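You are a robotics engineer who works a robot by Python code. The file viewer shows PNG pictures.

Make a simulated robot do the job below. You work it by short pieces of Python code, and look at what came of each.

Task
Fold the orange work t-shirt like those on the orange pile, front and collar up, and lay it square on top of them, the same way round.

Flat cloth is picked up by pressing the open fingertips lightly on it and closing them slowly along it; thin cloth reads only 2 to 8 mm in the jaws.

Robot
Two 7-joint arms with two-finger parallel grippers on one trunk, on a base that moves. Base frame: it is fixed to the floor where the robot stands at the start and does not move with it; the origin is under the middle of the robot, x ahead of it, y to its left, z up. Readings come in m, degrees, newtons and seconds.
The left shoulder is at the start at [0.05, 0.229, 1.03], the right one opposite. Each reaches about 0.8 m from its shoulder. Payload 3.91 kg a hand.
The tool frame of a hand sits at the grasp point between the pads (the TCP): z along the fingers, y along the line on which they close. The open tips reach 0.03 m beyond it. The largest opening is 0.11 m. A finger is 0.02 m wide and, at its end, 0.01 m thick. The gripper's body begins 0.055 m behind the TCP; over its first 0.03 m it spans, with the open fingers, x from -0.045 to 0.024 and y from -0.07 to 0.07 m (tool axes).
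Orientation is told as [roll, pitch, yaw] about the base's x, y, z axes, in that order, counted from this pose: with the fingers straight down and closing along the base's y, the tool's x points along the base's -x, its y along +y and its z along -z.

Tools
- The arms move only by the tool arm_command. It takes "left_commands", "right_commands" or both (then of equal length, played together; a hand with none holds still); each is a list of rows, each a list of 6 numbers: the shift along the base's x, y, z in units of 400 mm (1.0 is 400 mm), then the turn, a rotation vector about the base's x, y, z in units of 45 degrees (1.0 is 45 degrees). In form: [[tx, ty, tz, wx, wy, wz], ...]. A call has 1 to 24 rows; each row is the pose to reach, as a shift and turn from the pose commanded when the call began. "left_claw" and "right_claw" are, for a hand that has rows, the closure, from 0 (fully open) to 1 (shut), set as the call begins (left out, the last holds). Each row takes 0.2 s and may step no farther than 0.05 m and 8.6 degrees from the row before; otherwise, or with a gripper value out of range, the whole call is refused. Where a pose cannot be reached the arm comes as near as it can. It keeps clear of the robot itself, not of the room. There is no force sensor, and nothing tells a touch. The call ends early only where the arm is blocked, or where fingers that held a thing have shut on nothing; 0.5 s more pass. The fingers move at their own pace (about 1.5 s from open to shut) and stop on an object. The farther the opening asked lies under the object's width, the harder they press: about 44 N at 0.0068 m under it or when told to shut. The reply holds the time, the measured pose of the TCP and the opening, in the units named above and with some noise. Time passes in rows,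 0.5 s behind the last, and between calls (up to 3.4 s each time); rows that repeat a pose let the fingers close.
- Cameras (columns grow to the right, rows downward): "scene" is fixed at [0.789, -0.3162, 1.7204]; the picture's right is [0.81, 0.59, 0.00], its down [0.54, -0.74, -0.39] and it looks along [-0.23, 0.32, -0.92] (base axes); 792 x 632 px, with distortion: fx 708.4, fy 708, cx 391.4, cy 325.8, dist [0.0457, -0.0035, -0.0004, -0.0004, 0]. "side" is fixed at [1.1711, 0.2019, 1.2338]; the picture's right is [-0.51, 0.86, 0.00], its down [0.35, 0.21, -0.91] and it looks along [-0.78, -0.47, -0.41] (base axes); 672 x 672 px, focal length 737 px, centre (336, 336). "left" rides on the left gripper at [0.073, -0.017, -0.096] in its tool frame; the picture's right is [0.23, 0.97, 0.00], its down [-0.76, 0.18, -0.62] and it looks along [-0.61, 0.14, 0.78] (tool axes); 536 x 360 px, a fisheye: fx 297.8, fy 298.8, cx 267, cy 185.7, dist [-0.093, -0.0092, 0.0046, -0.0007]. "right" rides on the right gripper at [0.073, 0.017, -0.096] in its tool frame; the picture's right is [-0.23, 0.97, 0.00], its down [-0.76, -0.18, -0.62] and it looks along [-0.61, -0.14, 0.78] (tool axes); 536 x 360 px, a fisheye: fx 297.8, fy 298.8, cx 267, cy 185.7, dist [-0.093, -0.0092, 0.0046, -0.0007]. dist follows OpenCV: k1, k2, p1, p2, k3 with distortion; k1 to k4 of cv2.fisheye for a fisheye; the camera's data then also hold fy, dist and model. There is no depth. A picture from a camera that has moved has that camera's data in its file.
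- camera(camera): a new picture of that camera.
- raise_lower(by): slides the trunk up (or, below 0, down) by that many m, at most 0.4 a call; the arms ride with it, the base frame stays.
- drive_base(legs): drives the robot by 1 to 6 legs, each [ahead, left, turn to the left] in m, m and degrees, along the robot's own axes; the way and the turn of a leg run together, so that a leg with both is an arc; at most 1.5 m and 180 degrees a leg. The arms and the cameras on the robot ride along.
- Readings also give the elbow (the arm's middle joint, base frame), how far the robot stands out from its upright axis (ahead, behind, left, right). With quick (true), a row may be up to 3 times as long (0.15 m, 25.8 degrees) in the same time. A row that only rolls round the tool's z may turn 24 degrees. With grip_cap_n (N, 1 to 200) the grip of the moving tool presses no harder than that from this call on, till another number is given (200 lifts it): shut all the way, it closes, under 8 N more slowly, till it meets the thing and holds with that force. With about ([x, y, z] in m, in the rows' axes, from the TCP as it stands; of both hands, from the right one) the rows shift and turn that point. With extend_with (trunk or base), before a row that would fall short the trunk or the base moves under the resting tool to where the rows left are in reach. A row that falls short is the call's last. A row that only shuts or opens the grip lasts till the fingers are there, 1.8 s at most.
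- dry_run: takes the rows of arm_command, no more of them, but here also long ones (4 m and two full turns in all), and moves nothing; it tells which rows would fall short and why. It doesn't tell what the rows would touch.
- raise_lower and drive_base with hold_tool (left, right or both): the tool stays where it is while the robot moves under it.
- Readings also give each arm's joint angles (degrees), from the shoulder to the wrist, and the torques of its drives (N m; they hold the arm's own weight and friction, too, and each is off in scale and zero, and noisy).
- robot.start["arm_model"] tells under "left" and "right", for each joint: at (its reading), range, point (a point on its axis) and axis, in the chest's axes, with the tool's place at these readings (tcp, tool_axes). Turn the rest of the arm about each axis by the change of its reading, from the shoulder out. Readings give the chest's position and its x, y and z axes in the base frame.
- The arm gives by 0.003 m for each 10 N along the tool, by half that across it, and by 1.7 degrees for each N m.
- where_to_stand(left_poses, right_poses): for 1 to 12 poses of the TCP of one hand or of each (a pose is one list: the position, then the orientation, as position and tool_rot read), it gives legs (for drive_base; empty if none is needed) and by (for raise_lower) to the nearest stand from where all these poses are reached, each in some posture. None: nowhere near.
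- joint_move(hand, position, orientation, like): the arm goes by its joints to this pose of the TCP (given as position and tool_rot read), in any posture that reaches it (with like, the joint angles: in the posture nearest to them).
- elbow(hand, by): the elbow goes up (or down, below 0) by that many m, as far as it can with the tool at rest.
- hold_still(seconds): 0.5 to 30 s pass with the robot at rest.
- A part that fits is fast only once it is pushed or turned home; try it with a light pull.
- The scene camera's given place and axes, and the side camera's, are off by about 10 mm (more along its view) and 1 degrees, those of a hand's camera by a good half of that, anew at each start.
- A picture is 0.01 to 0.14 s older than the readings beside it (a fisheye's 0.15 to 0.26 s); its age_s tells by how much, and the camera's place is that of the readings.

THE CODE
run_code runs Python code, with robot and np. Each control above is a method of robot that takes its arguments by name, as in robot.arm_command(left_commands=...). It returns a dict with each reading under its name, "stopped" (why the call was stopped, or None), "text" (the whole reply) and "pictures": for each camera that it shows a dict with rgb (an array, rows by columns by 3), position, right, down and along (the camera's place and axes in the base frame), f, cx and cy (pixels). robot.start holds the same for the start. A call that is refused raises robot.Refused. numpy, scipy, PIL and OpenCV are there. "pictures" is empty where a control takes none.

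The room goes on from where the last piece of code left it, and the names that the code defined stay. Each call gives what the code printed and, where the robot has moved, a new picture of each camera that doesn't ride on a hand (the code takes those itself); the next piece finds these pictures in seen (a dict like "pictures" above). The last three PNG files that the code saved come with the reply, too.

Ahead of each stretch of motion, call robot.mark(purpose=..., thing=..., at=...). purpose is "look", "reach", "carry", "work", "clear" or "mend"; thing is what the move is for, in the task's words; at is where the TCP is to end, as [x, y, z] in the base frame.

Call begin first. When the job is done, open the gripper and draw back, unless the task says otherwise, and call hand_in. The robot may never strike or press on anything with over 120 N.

Request:
begin()

```text
The code runs in /workdir/runs/start0.
time_s: 0.0
left_position: [0.3515, 0.0422, 1.1273]
left_tool_rot: [0.3, 0.4, 0.0]
left_finger_gap: 0.11
left_joint angles: [141.5, 19.5, -100.4, 90.6, -41.5, 98.3, -110.0]
left_joint torques: [9.62, 1.16, 4.19, -3.48, 0.03, -0.08, -0.02]
left_elbow: [0.239, 0.3139, 1.2619]
right_position: [0.3621, -0.3138, 1.0997]
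right_tool_rot: [0.4, -0.4, 0.2]
right_finger_gap: 0.11
right_joint angles: [-9.4, 130.8, 33.6, 102.3, -45.8, 97.1, -148.9]
right_joint torques: [7.79, 6.24, 3.99, -3.68, 0.14, 0.08, 0.01]
right_elbow: [0.1009, -0.456, 1.2361]
trunk travel left (down, up): [-0.25, 0.253]
robot x, y, heading: [0.001, -0.0024, 0.1]
stands out: [0.41, 0.3, 0.38, 0.53]
chest position: [0.0, -0.0001, 1.0303]
chest axes: [[1.0, 0.0, 0.0], [0.0, 1.0, 0.0], [0.0, 0.0, 1.0]]
at 0 s; pictures: scene, side
```

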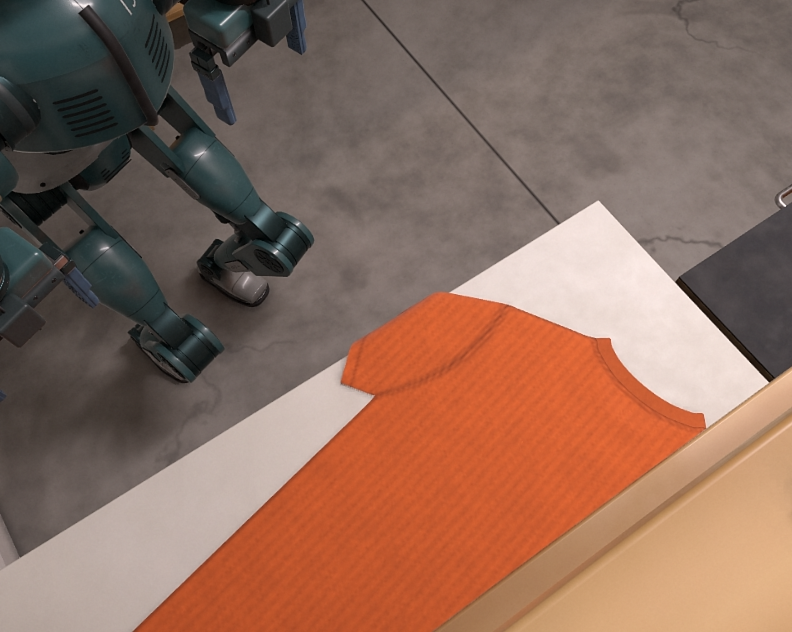

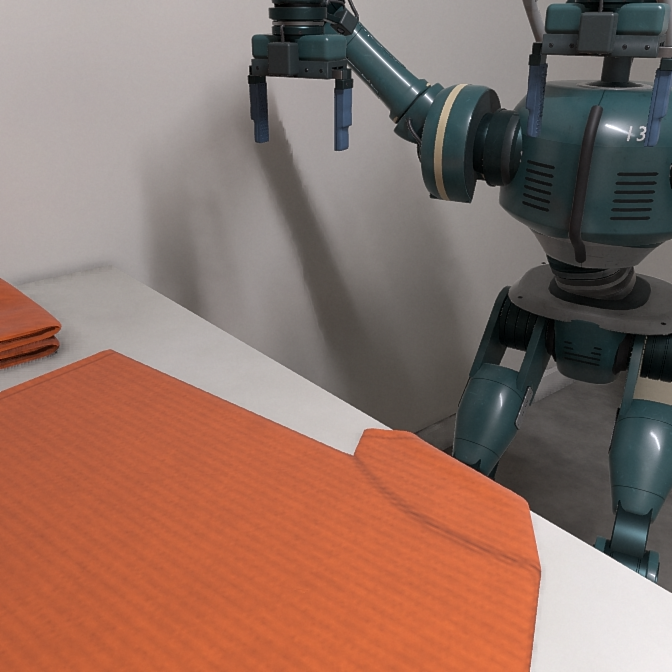

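```python
from PIL import Image
import pprint
print(robot.start.keys())
for k,v in robot.start.items():
    if k not in ('pictures','text'): print(k, v)
P={}
for c in ['scene','side','left','right']:
    r=robot.camera(camera=c)
    p=r['pictures'][c]; P[c]=p
    print(c,{k:v for k,v in p.items() if k!='rgb'})
    Image.fromarray(p['rgb']).save(f'{c}.png')
for c in ['left','right']:
    Image.fromarray(P[c]['rgb']).resize((1072,720),Image.LANCZOS).save(f'{c}2.png')
print([m for m in dir(robot) if not m.startswith('_')])
```

```text
dict_keys(['stopped', 'text', 'time_s', 'left_position', 'left_tool_rot', 'left_finger_gap', 'left_joint angles', 'left_joint torques', 'left_elbow', 'right_position', 'right_tool_rot', 'right_finger_gap', 'right_joint angles', 'right_joint torques', 'right_elbow', 'trunk travel left (down, up)', 'robot x, y, heading', 'stands out', 'chest position', 'chest axes', 'pictures', 'arm_model'])
stopped None
time_s 0.0
left_position [0.3515, 0.0422, 1.1273]
left_tool_rot [0.3, 0.4, 0.0]
left_finger_gap 0.11
left_joint angles [141.5, 19.5, -100.4, 90.6, -41.5, 98.3, -110.0]
left_joint torques [9.62, 1.16, 4.19, -3.48, 0.03, -0.08, -0.02]
left_elbow [0.239, 0.3139, 1.2619]
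right_position [0.3621, -0.3138, 1.0997]
right_tool_rot [0.4, -0.4, 0.2]
right_finger_gap 0.11
right_joint angles [-9.4, 130.8, 33.6, 102.3, -45.8, 97.1, -148.9]
right_joint torques [7.79, 6.24, 3.99, -3.68, 0.14, 0.08, 0.01]
right_elbow [0.1009, -0.456, 1.2361]
trunk travel left (down, up) [-0.25, 0.253]
robot x, y, heading [0.001, -0.0024, 0.1]
stands out [0.41, 0.3, 0.38, 0.53]
chest position [0.0, -0.0001, 1.0303]
chest axes [[1.0, 0.0, 0.0], [0.0, 1.0, 0.0], [0.0, 0.0, 1.0]]
arm_model {'left': {'at': [141.49, 19.48, -100.43, 90.61, -41.5, 98.27, -110.04], 'range': [[-66.0, 170.0], [-23.0, 147.0], [-147.0, 147.0], [2.0, 144.0], [-164.0, 164.0], [-115.0, 115.0], [-172.0, 172.0]], 'point': [[0.05, 0.1646, 0.0], [0.05, 0.229, 0.0], [0.1046, 0.26, 0.0686], [0.2389, 0.3138, 0.2316], [0.2833, 0.231, 0.2594], [0.3526, 0.0411, 0.2872], [0.3522, 0.0414, 0.2322]], 'axis': [[0.0, -1.0, 0.0], [-0.7825, 0.0, 0.6226], [-0.587, -0.3335, -0.7377], [0.732, 0.1707, -0.6596], [-0.3397, 0.9307, -0.1361], [0.9396, 0.3423, -0.0042], [0.0066, -0.0059, 1.0]], 'slides': [False, False, False, False, False, False, False], 'tcp': [0.3513, 0.0422, 0.0972], 'tool_axes': [[-1.0, 0.0004, 0.0066], [0.0005, 1.0, 0.0059], [-0.0066, 0.0059, -1.0]]}, 'right': {'at': [-9.37, 130.82, 33.63, 102.31, -45.81, 97.14, -148.92], 'range': [[-66.0, 170.0], [-23.0, 147.0], [-147.0, 147.0], [2.0, 144.0], [-164.0, 164.0], [-115.0, 115.0], [-172.0, 172.0]], 'point': [[0.05, -0.1646, 0.0], [0.05, -0.229, 0.0], [0.0599, -0.2994, 0.06], [0.1008, -0.4564, 0.2055], [0.1879, -0.4202, 0.2322], [0.3606, -0.3151, 0.2595], [0.3611, -0.3147, 0.2045]], 'axis': [[0.0, -1.0, 0.0], [-0.9867, 0.0, 0.1628], [0.1064, -0.7568, 0.6449], [-0.4439, 0.5443, 0.7119], [0.8466, 0.515, 0.1341], [-0.5199, 0.8542, 0.002], [0.0075, 0.0069, -0.9999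]], 'slides': [False, False, False, False, False, False, False], 'tcp': [0.3621, -0.3138, 0.0695], 'tool_axes': [[-1.0, -0.0043, -0.0075], [-0.0044, 1.0, 0.0068], [0.0075, 0.0069, -0.9999]]}}
scene {'position': array([ 0.789 , -0.3162,  1.7204]), 'right': array([0.8071, 0.5904, 0.    ]), 'down': array([ 0.5425, -0.7417, -0.3944]), 'along': array([-0.2328,  0.3184, -0.9189]), 'f': 708.4, 'cx': 391.4, 'cy': 325.8, 'fy': 708.0, 'dist': array([ 0.0457, -0.0035, -0.0004, -0.0004,  0.    ]), 'model': 'radial', 'age_s': 0.098}
side {'position': array([1.1711, 0.2019, 1.2338]), 'right': array([-0.5111,  0.8595,  0.    ]), 'down': array([ 0.3527,  0.2097, -0.9119]), 'along': array([-0.7838, -0.4661, -0.4103]), 'f': 737.2, 'cx': 336.0, 'cy': 336.0, 'age_s': 0.067}
left {'position': array([0.2788, 0.0258, 1.2223]), 'right': array([-0.2277,  0.9737,  0.0075]), 'down': array([0.7653, 0.1741, 0.6197]), 'along': array([ 0.6021,  0.1469, -0.7848]), 'f': 297.8, 'cx': 267.0, 'cy': 185.7, 'fy': 298.8, 'dist': array([-0.093 , -0.0092,  0.0046, -0.0007]), 'model': 'fisheye', 'age_s': 0.2}
right {'position': array([ 0.2889, -0.2998,  1.1951]), 'right': array([0.2219, 0.9751, 0.0086]), 'down': array([ 0.7578, -0.1779,  0.6279]), 'along': array([ 0.6137, -0.1328, -0.7783]), 'f': 297.8, 'cx': 267.0, 'cy': 185.7, 'fy': 298.8, 'dist': array([-0.093 , -0.0092,  0.0046, -0.0007]), 'model': 'fisheye', 'age_s': 0.208}
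['Refused', 'start']
at 0 s; pictures: right.png, left2.png, right2.png
```

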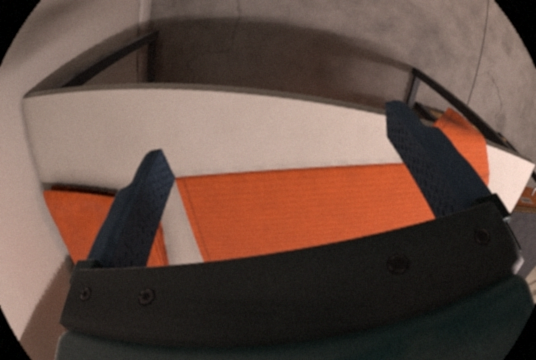

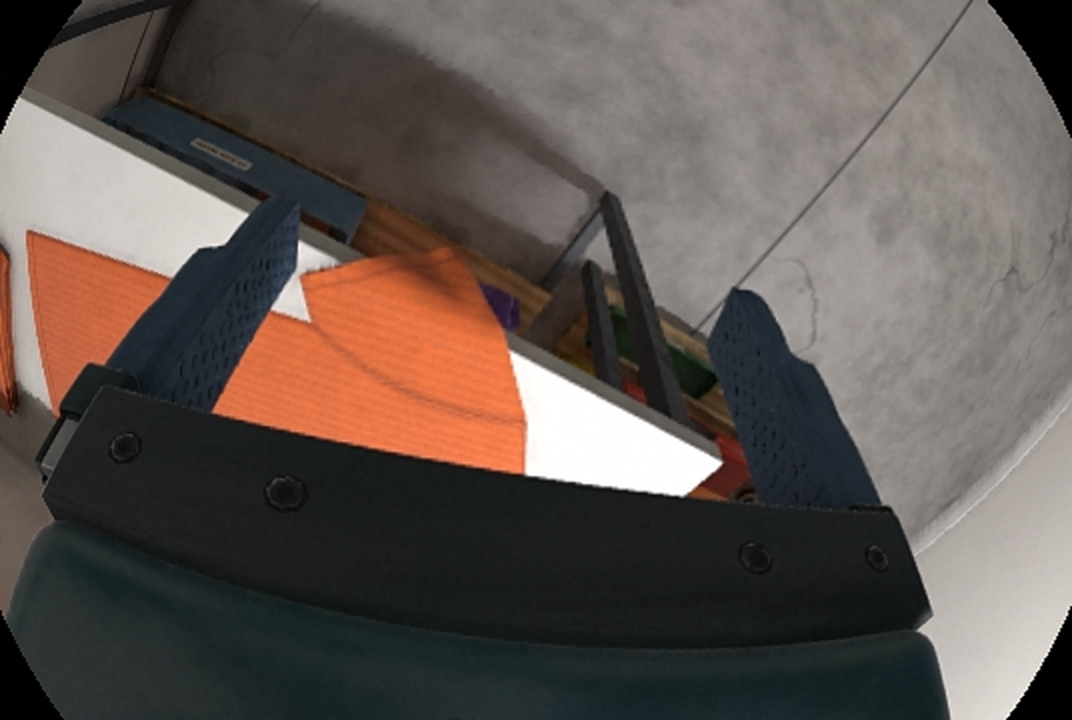

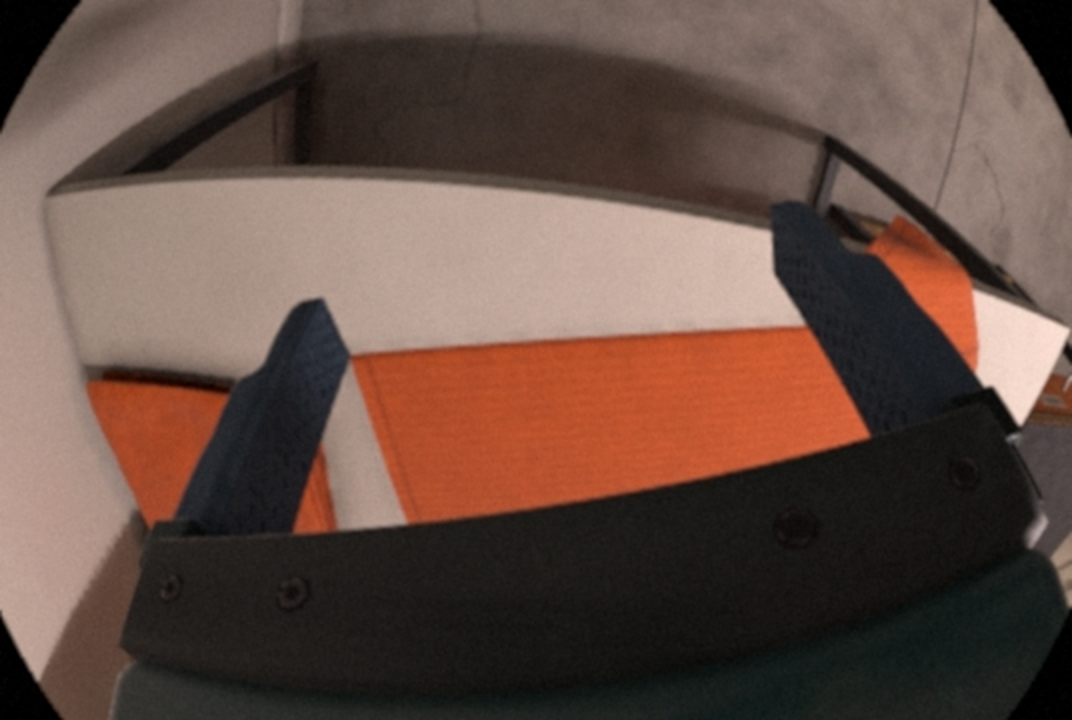

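```python
import cv2
def Kof(p): return np.array([[p['f'],0,p['cx']],[0,p.get('fy',p['f']),p['cy']],[0,0,1.]])
def Rof(p): return np.array([p['right'],p['down'],p['along']],float)
def ray(p,uv):
    uv=np.array(uv,float).reshape(-1,1,2); K=Kof(p)
    if p.get('model')=='fisheye': n=cv2.fisheye.undistortPoints(uv,K,np.array(p['dist'],float))
    elif 'dist' in p: n=cv2.undistortPoints(uv,K,np.array(p['dist'],float))
    else: n=cv2.undistortPoints(uv,K,None)
    n=n.reshape(-1,2); d=np.c_[n,np.ones(len(n))]@Rof(p)
    return d/np.linalg.norm(d,axis=1,keepdims=True)
def onz(p,uv,z):
    d=ray(p,uv); o=np.array(p['position']); t=(z-o[2])/d[:,2]
    return o+d*t[:,None]
def proj(p,X):
    X=np.array(X,float).reshape(-1,3); c=(X-np.array(p['position']))@Rof(p).T
    fx,fy=p['f'],p.get('fy',p['f'])
    if p.get('model')=='fisheye':
        r=np.hypot(c[:,0],c[:,1])+1e-12; th=np.arctan2(r,c[:,2]); k=p['dist']
        td=th*(1+k[0]*th**2+k[1]*th**4+k[2]*th**6+k[3]*th**8)
        u=np.c_[fx*td*c[:,0]/r+p['cx'],fy*td*c[:,1]/r+p['cy']]
        u[th>1.35]=-1e4
        return u
    x=c[:,0]/c[:,2]; y=c[:,1]/c[:,2]
    if 'dist' in p:
        k1,k2,p1,p2,k3=p['dist']; r2=x*x+y*y; g=1+k1*r2+k2*r2**2+k3*r2**3
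        x,y=x*g+2*p1*x*y+p2*(r2+2*x*x), y*g+p1*(r2+2*y*y)+2*p2*x*y
    u=np.c_[fx*x+p['cx'],fy*y+p['cy']]; u[c[:,2]<=0.01]=-1e4
    return u
def tri(obs):
    A=np.zeros((3,3));b=np.zeros(3);L=[]
    for p,uv in obs:
        d=ray(p,uv)[0];o=np.array(p['position']);M=np.eye(3)-np.outer(d,d);A+=M;b+=M@o;L.append((M,o))
    X=np.linalg.solve(A,b); return X,[round(float(np.linalg.norm(M@(X-o))),4) for M,o in L]
for a,b in [((374,395),(354,455)),((341,384),(365,430)),((508,305),(541,571)),((441,292),(528,503))]:
    print(tri([(P['scene'],a),(P['side'],b)]))
Image.fromarray(P['scene']['rgb']).resize((1584,1264),Image.LANCZOS).save('a.png')
Image.fromarray(P['side']['rgb']).resize((1344,1344),Image.LANCZOS).save('b.png')
```

```text
(array([ 0.60579038, -0.10367894,  0.81400687]), [0.0083, 0.0083])
(array([ 0.56031729, -0.11693319,  0.81537118]), [0.0072, 0.0072])
(array([0.67804447, 0.11175101, 0.81607454]), [0.0082, 0.0082])
(array([0.59022579, 0.07418769, 0.81265197]), [0.0086, 0.0086])
at 0 s; pictures: a.png, b.png
```

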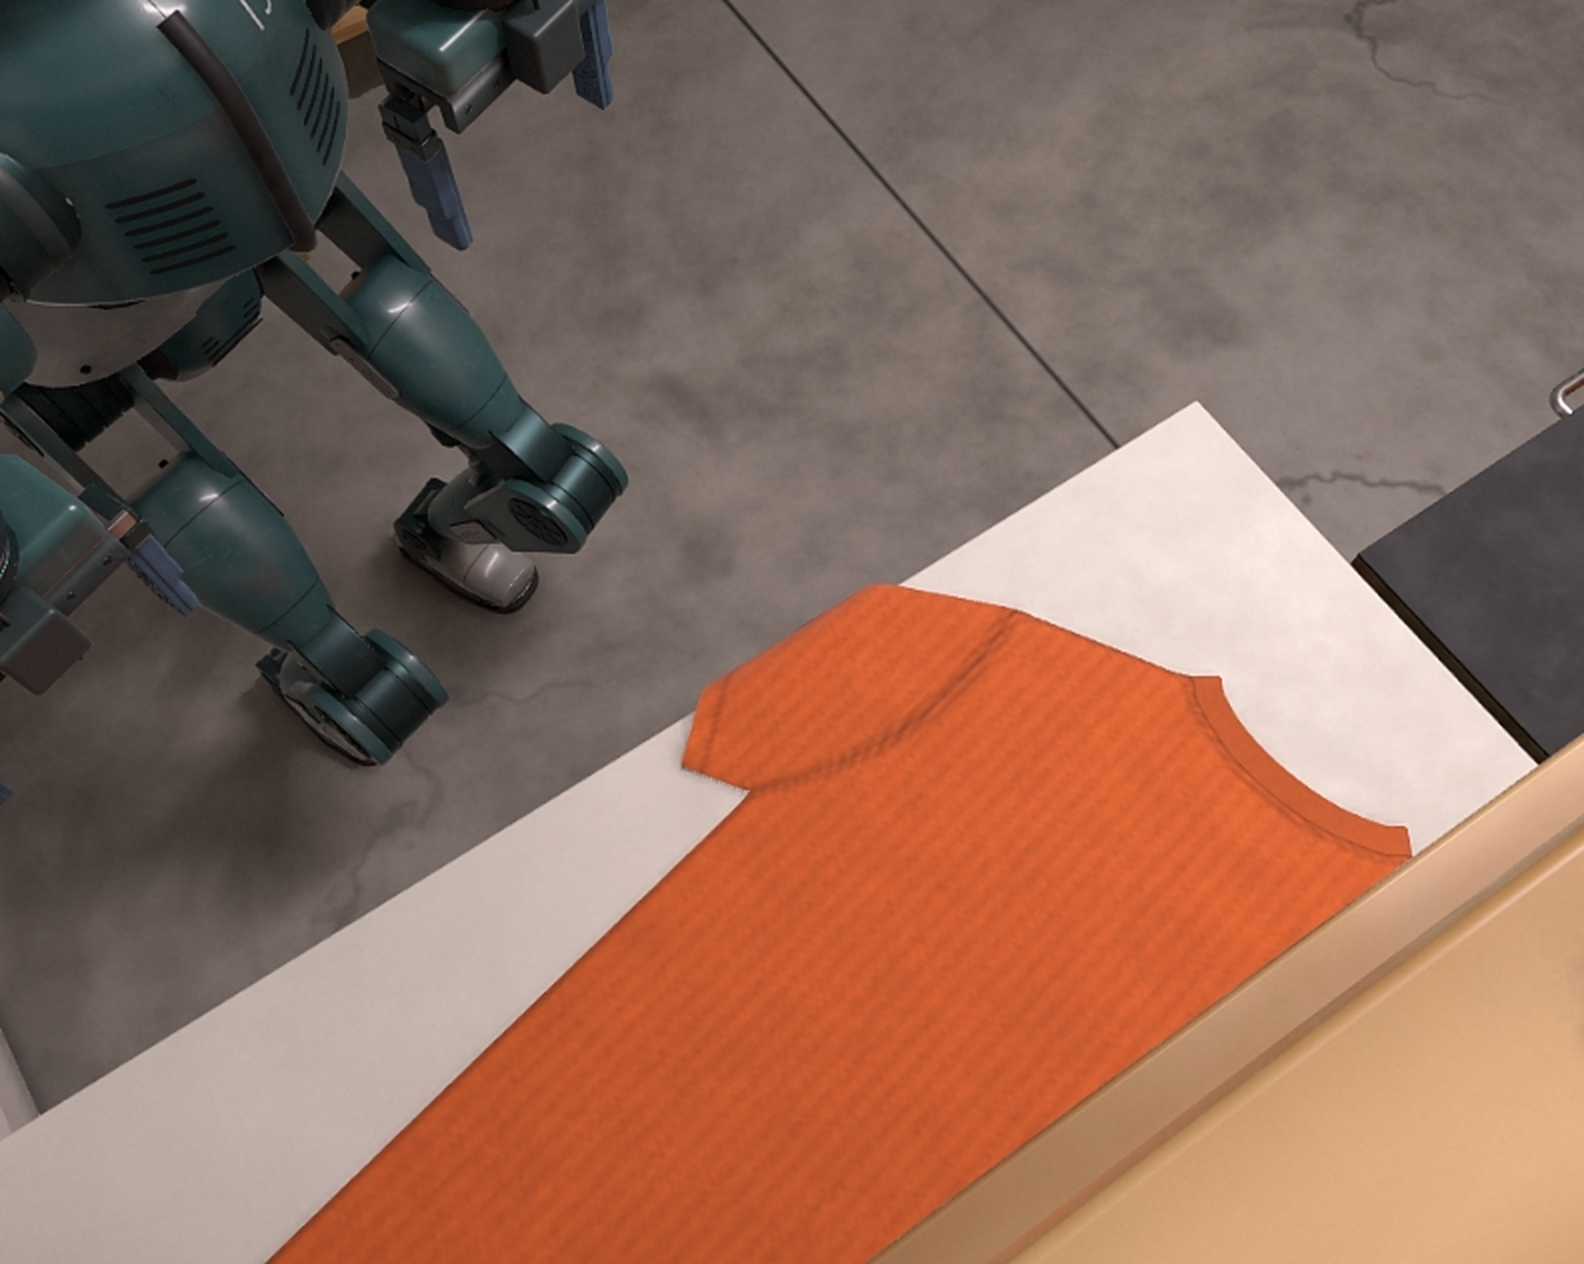

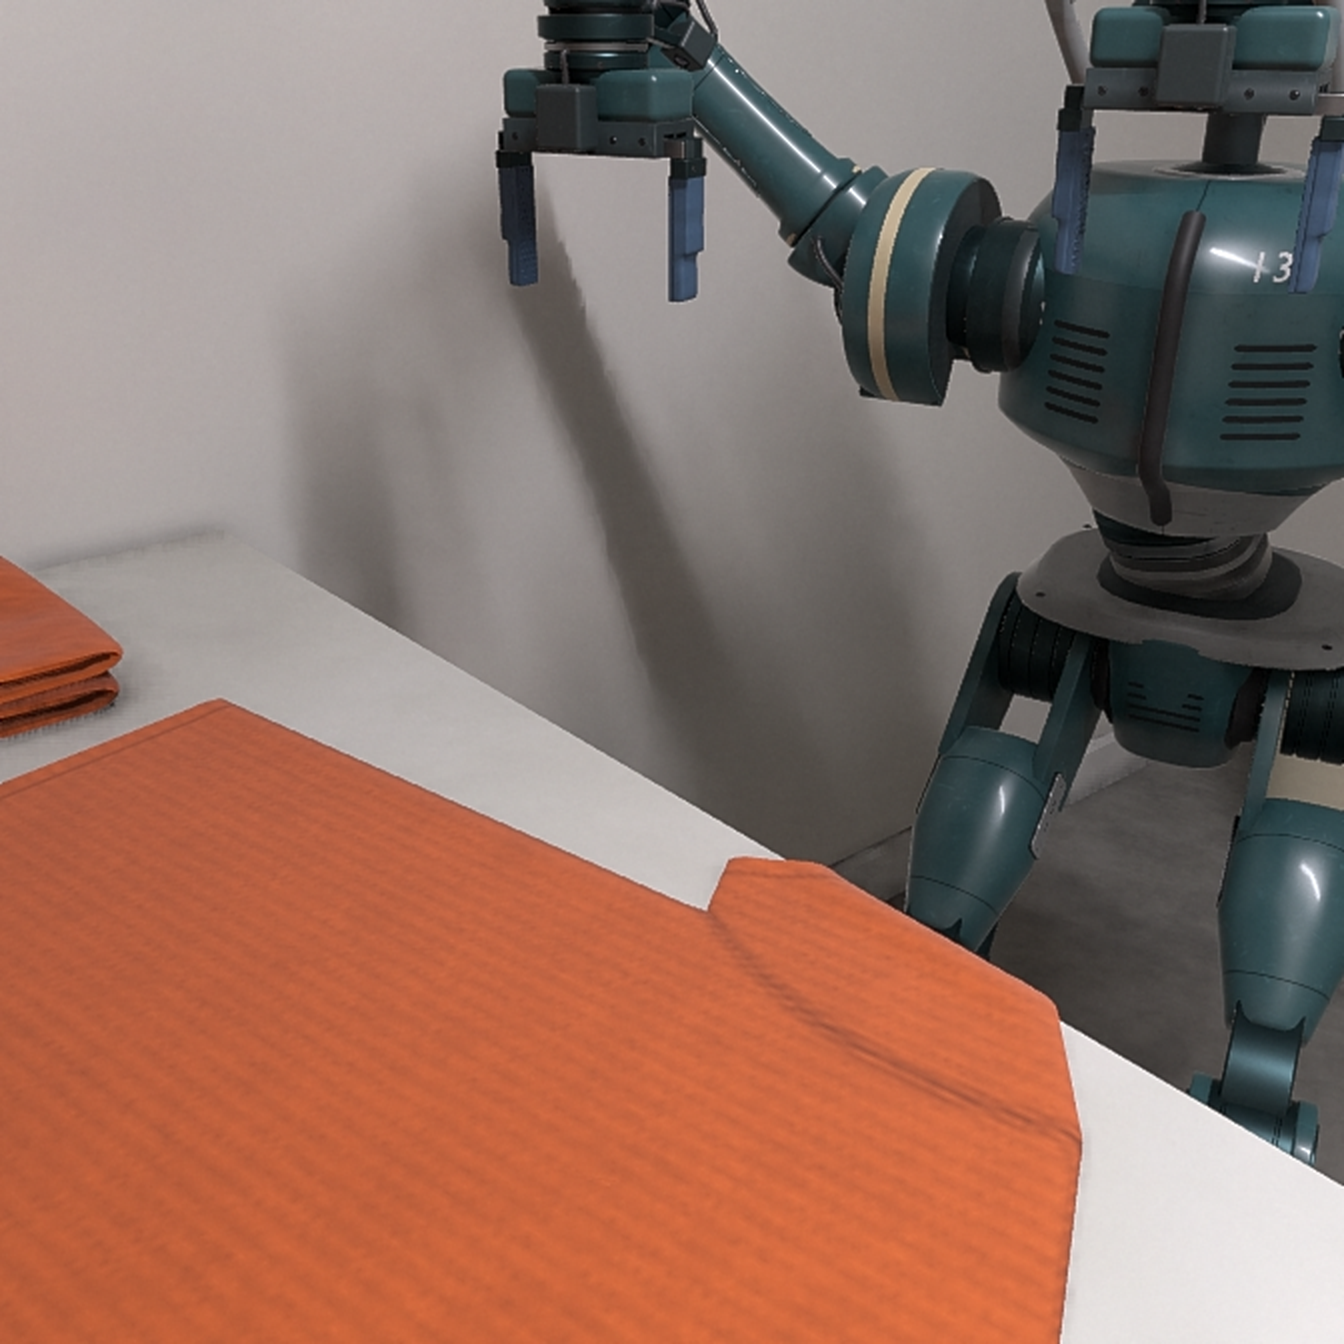

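```python
def ortho(p,z,xr=(0.3,1.4),yr=(-1.15,0.55),s=700,grid=0.1,rgb=None):
    # up = +x, left = +y
    W=int((yr[1]-yr[0])*s);H=int((xr[1]-xr[0])*s)
    jj,ii=np.meshgrid(np.arange(W),np.arange(H))
    X=np.c_[(xr[1]-ii.ravel()/s),(yr[1]-jj.ravel()/s),np.full(W*H,z)]
    u=proj(p,X).astype(np.float32)
    im=cv2.remap(p['rgb'] if rgb is None else rgb,u[:,0].reshape(H,W),u[:,1].reshape(H,W),cv2.INTER_CUBIC)
    im=np.ascontiguousarray(im)
    if grid:
        ov=im.copy()
        for x in np.arange(np.ceil(xr[0]/grid)*grid,xr[1],grid):
            i=int(round((xr[1]-x)*s)); cv2.line(ov,(0,i),(W,i),(0,255,255),1)
        for y in np.arange(np.ceil(yr[0]/grid)*grid,yr[1],grid):
            j=int(round((yr[1]-y)*s)); cv2.line(ov,(j,0),(j,H),(0,255,255),1)
        im=cv2.addWeighted(ov,0.3,im,0.7,0)
        for x in np.arange(np.ceil(xr[0]/grid)*grid,xr[1],grid):
            i=int(round((xr[1]-x)*s)); cv2.putText(im,f'{x:.2f}',(2,i-2),0,0.4,(255,255,0),1)
        for y in np.arange(np.ceil(yr[0]/grid)*grid,yr[1],grid):
            j=int(round((yr[1]-y)*s)); cv2.putText(im,f'{y:.2f}',(j+2,12),0,0.4,(255,255,0),1)
    return im
def save(im,n): Image.fromarray(im).save(n)
save(ortho(P['scene'],0.812),'a.png');save(ortho(P['side'],0.812),'b.png');save(np.vstack([ortho(P['right'],0.812,xr=(0.4,1.1)),ortho(P['left'],0.812,xr=(0.4,1.1))]),'c.png')
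```

```text
at 0 s; pictures: a.png, b.png, c.png
```

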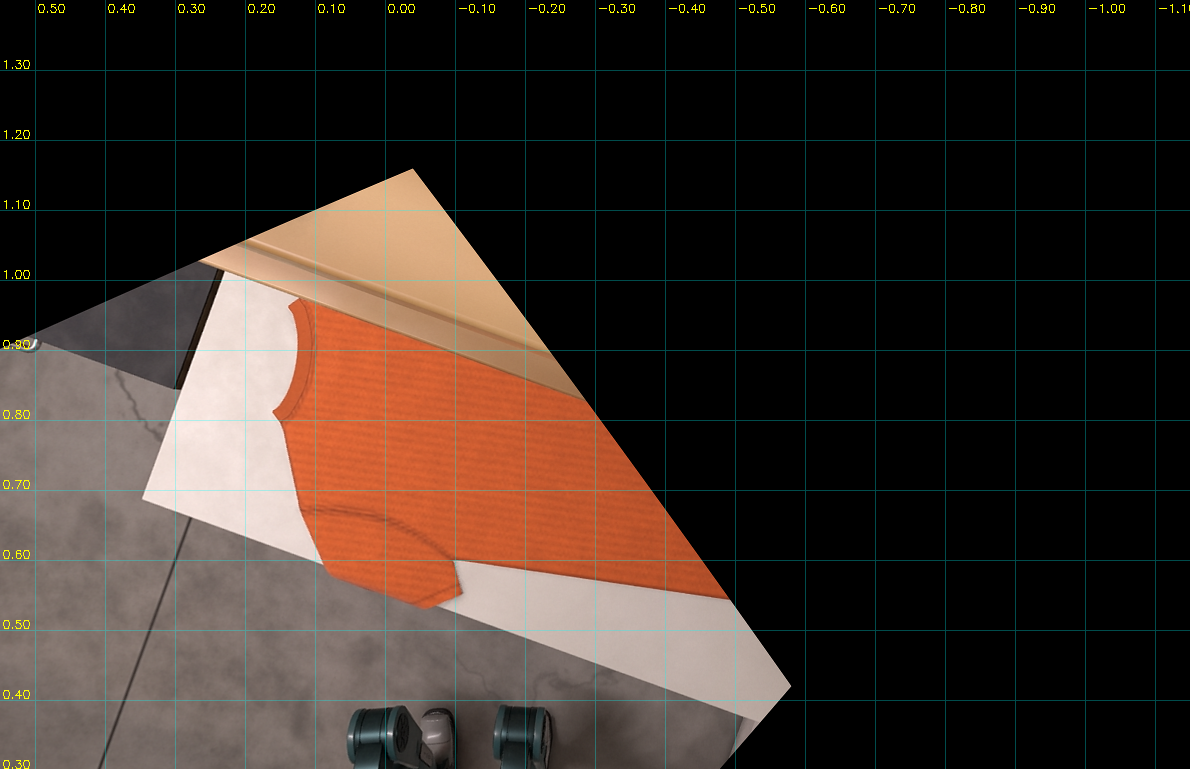

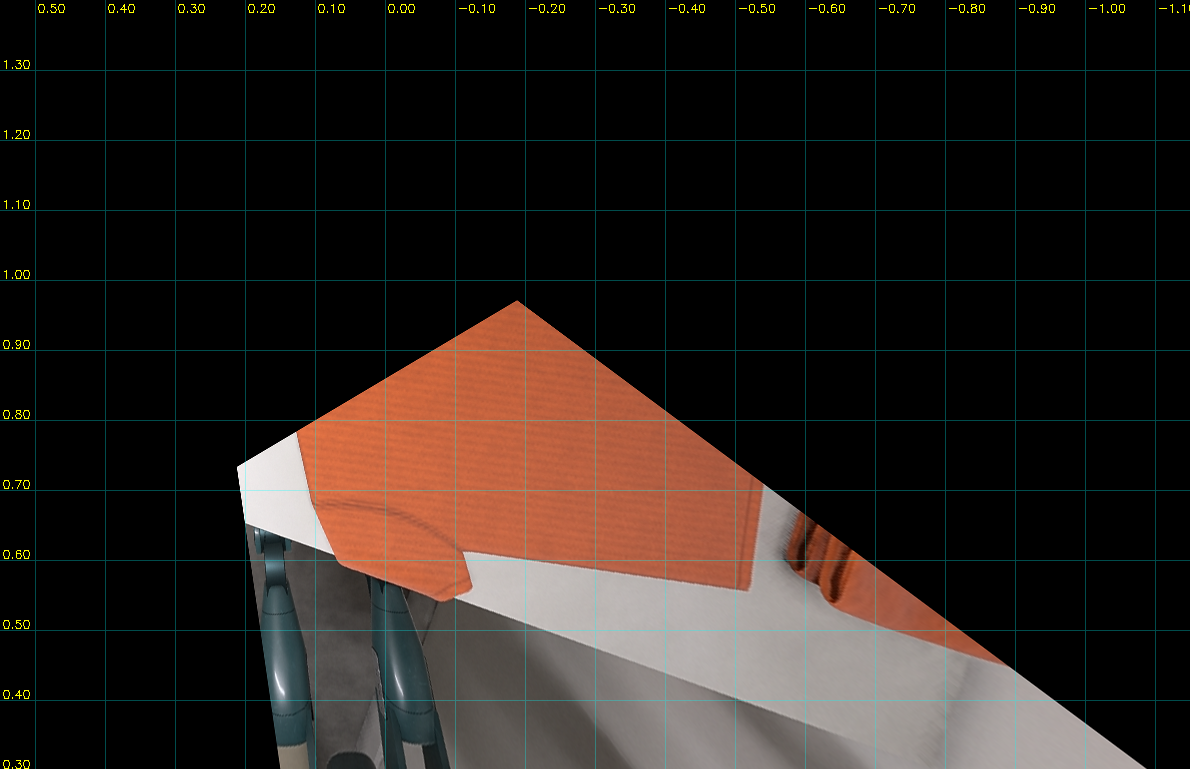

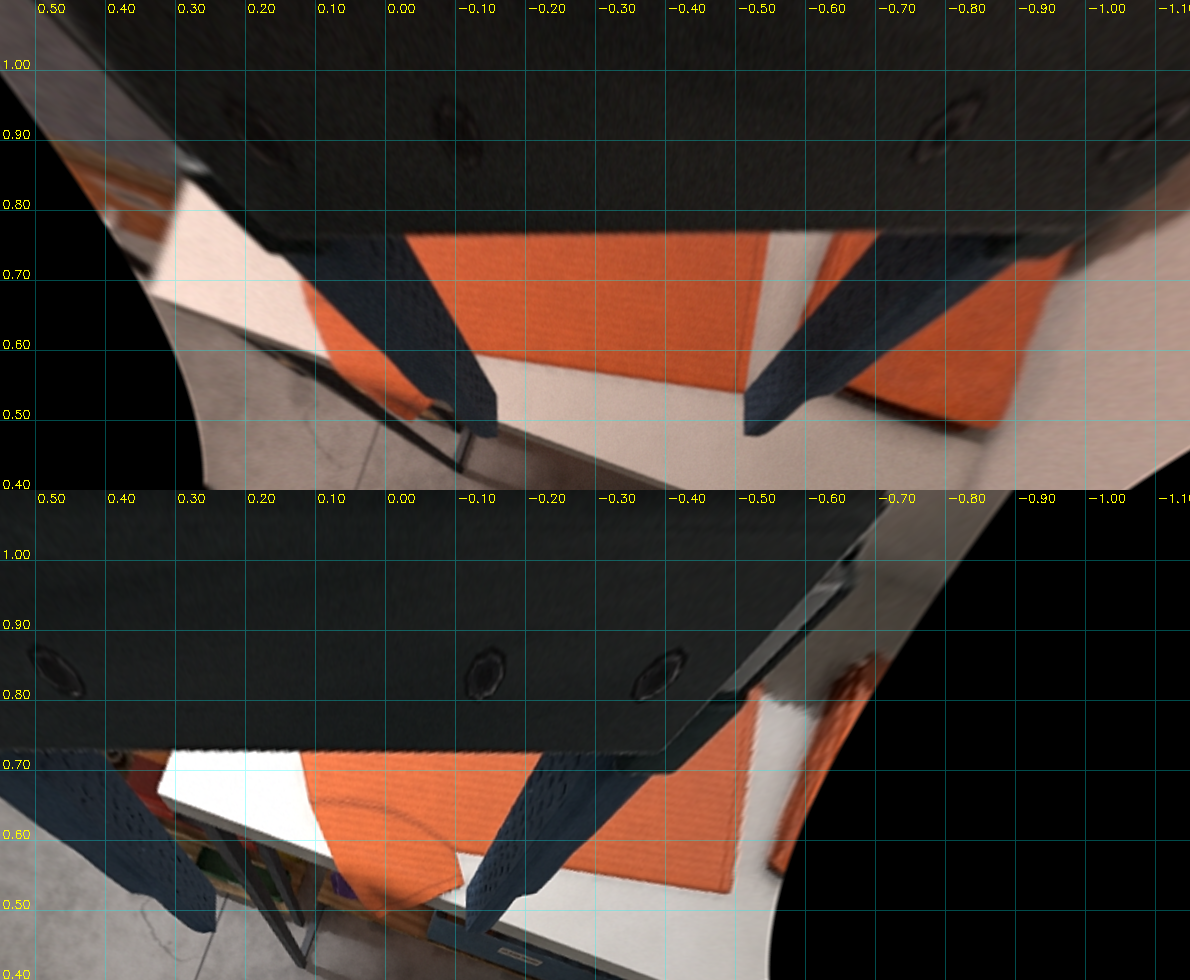

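```python
from scipy.spatial.transform import Rotation as Rot, Slerp
np.set_printoptions(precision=4,suppress=True,linewidth=160)
print('chest handle bottom',tri([(P['scene'],(152,122)),(P['side'],(580,260))]))
print('chest handle top',tri([(P['scene'],(86,10)),(P['side'],(597,107))]))
print('left hand right fingertip',tri([(P['scene'],(230,123)),(P['side'],(533,137))]))
print('left hand left fingertip',tri([(P['scene'],(299,53)),(P['side'],(652,146))]))
e=onz(P['scene'],[(598.5,201),(451,292),(347,358),(0,569),(768,381)],0.812);print(e)
print(np.degrees(np.arctan2(*(e[0]-e[3])[[0,1]])))
e=onz(P['side'],[(110,266),(392,429),(531,511),(671,591)],0.812);print(e)
print(np.degrees(np.arctan2(*(e[0]-e[3])[[0,1]]))+180)
e=onz(P['right'],[(24,97),(150,88),(300,97),(534,163)],0.812);print(e)
print(np.degrees(np.arctan2(*(e[0]-e[3])[[0,1]]))+180)
print(robot.dry_run(left_commands=[[0.1,0,0,0,0,0]])['text'])
```

```text
chest handle bottom (array([0.1433, 0.002 , 0.9148]), [0.0139, 0.0139])
chest handle top (array([ 0.1415, -0.0084,  1.1182]), [0.0092, 0.0092])
left hand right fingertip (array([ 0.3626, -0.0244,  1.1084]), [0.0083, 0.0083])
left hand left fingertip (array([0.3596, 0.0945, 1.1084]), [0.0068, 0.0068])
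[[ 0.6894  0.3468  0.812 ]
 [ 0.5964  0.091   0.812 ]
 [ 0.5381 -0.076   0.812 ]
 [ 0.368  -0.534   0.812 ]
 [ 1.012   0.2305  0.812 ]]
20.04819120856091
[[ 0.3103 -0.7747  0.812 ]
 [ 0.5463 -0.0987  0.812 ]
 [ 0.609   0.0747  0.812 ]
 [ 0.6515  0.2002  0.812 ]]
19.28672226033092
[[ 0.2732 -0.769   0.812 ]
 [ 0.3773 -0.4889  0.812 ]
 [ 0.4482 -0.2858  0.812 ]
 [ 0.6765  0.3309  0.812 ]]
20.133104598364895
every row is in reach
at 0 s; pictures: scene, side
```

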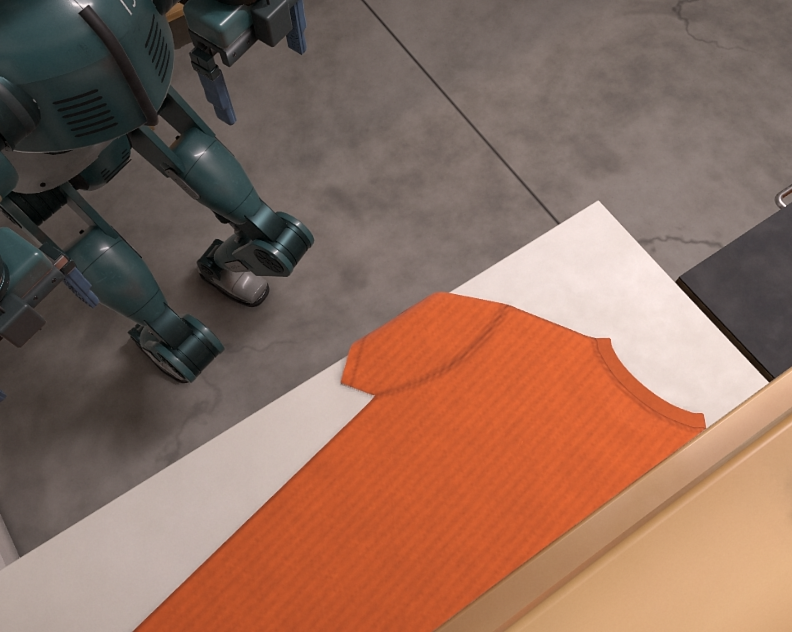

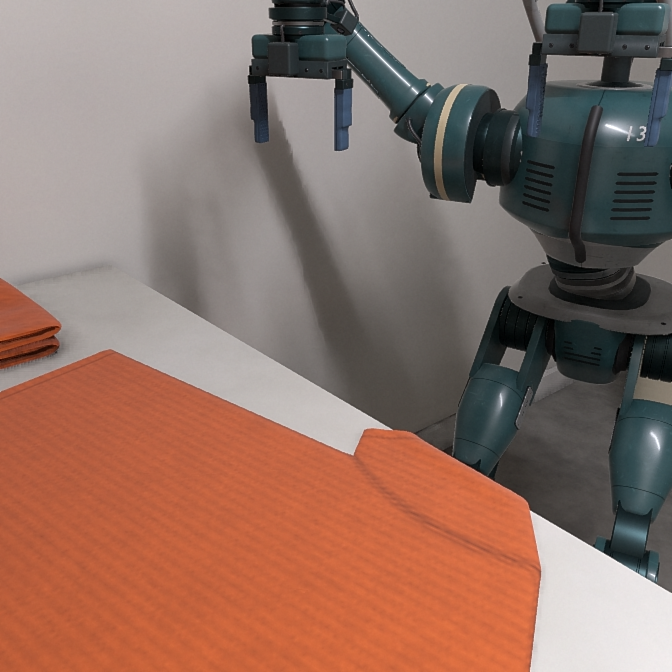

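```python
TH=np.radians(-20.0)
RT=Rot.from_euler('z',TH).as_matrix()   # table frame (u,v,z) -> base
def T2B(p): return np.array(p,float)@RT.T
def B2T(p): return np.array(p,float)@RT
R0=np.diag([-1.,1,-1])
def rpy2R(r): return Rot.from_euler('xyz',r,degrees=True).as_matrix()@R0
def R2rpy(R): return Rot.from_matrix(R@R0).as_euler('xyz',degrees=True)
def ori(yaw,fwd=0,left=0):
    # table-frame: yaw about tool axis first, then lean of the fingers toward +u (fwd) and +v (left)
    rv=np.radians([left,-fwd,0.])
    return RT@Rot.from_rotvec(rv).as_matrix()@Rot.from_euler('z',yaw,degrees=True).as_matrix()@R0
ST={'r':robot.start}
CMD={}
def sync(r=None,hands=('left','right')):
    r=r or ST['r']
    for h in hands: CMD[h]=(np.array(r[h+'_position'],float),rpy2R(r[h+'_tool_rot']))
def show(r=None):
    r=r or ST['r']
    print('t',r['time_s'],'stopped',r['stopped'],'base',r['robot x, y, heading'],'T',B2T([*r['robot x, y, heading'][:2],0])[:2],'chest',r['chest position'],'out',r['stands out'])
    for h in ('left','right'):
        R=RT.T@rpy2R(r[h+'_tool_rot'])
        print(h,'T',B2T(r[h+'_position']),'rpyT',np.round(R2rpy(R),1),'gap',r[h+'_finger_gap'],'elbT',B2T(r[h+'_elbow']),'\n   q',r[h+'_joint angles'],'tau',r[h+'_joint torques'],'\n   err',B2T(np.array(r[h+'_position'])-CMD[h][0]) if h in CMD else None)
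LOG=[]
def snap(cams=('left','right'),tag=''):
    o={}
    for c in cams:
        r=robot.camera(camera=c); o[c]=r['pictures'][c]
    LOG.append((tag,ST['r'],o)); return o
LOG.append(('start',robot.start,P))
robot.mark(purpose='reach',thing='orange work t-shirt',at=[0.63,-0.15,1.12])
r=robot.drive_base(legs=[[0.29,-0.02,-20]]);ST['r']=r;sync();show()
S1=snap(('left','right','scene','side'),'after drive')
def big(p,k=2): return cv2.resize(p['rgb'],None,fx=k,fy=k,interpolation=cv2.INTER_CUBIC)
save(np.vstack([big(S1['left']),big(S1['right'])]),'a.png')
```

```text
t 2.3 stopped None base [0.2842, -0.0703, -19.7] T [0.2911 0.0311] chest [0.2854, -0.0703, 1.0298] out [0.41, 0.3, 0.38, 0.53]
left T [0.6434 0.0741 1.1272] rpyT [0.3 0.4 0.1] gap 0.11 elbT [0.531  0.3456 1.262 ] 
   q [141.5, 19.5, -100.4, 90.6, -41.5, 98.3, -110.0] tau [9.67, 1.32, 4.28, -3.51, 0.02, -0.08, -0.05] 
   err [0. 0. 0.]
right T [ 0.6547 -0.2817  1.0996] rpyT [ 0.4 -0.4  0.3] gap 0.11 elbT [ 0.3932 -0.4253  1.2362] 
   q [-9.4, 130.8, 33.6, 102.3, -45.8, 97.1, -148.9] tau [8.08, 6.51, 4.07, -3.62, 0.13, 0.1, 0.02] 
   err [0. 0. 0.]
at 2 s; pictures: scene, side, a.png
```

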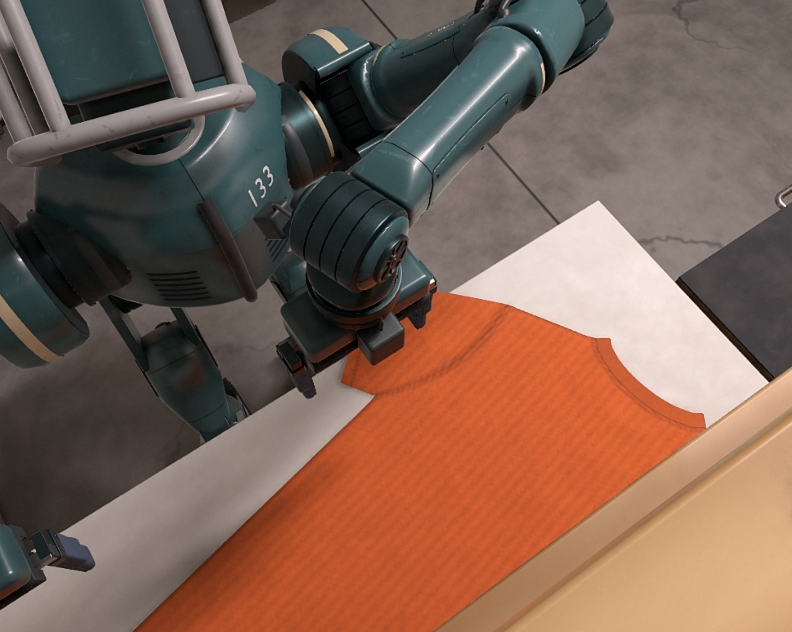

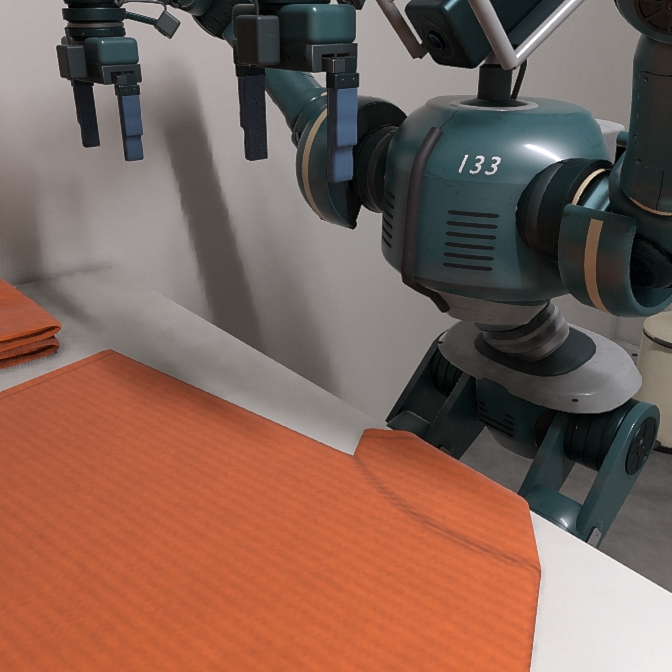

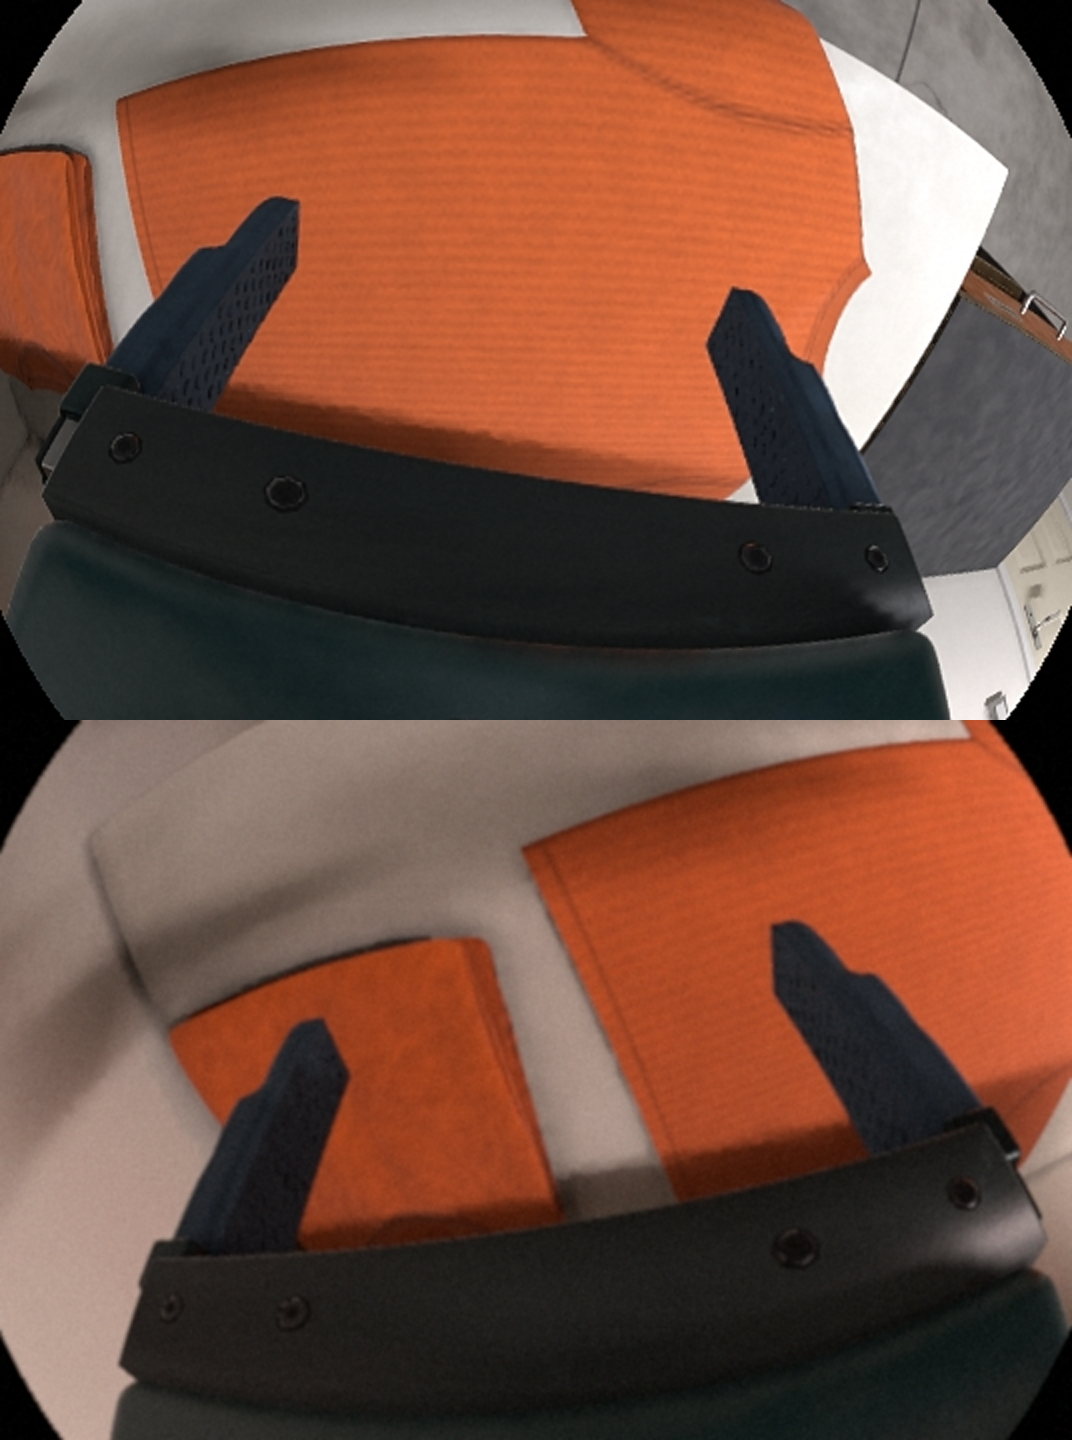

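```python
def orthoT(p,z,ur=(0.45,1.35),vr=(-0.7,0.65),s=900,grid=0.1,alpha=0.25):
    q=dict(p)
    for k in ('position','right','down','along'): q[k]=B2T(p[k])
    return ortho(q,z,ur,vr,s,grid)
save(orthoT(S1['left'],0.805),'a.png');save(orthoT(S1['right'],0.805),'b.png');save(orthoT(P['scene'],0.805),'c.png')
```

```text
at 2 s; pictures: a.png, b.png, c.png
```

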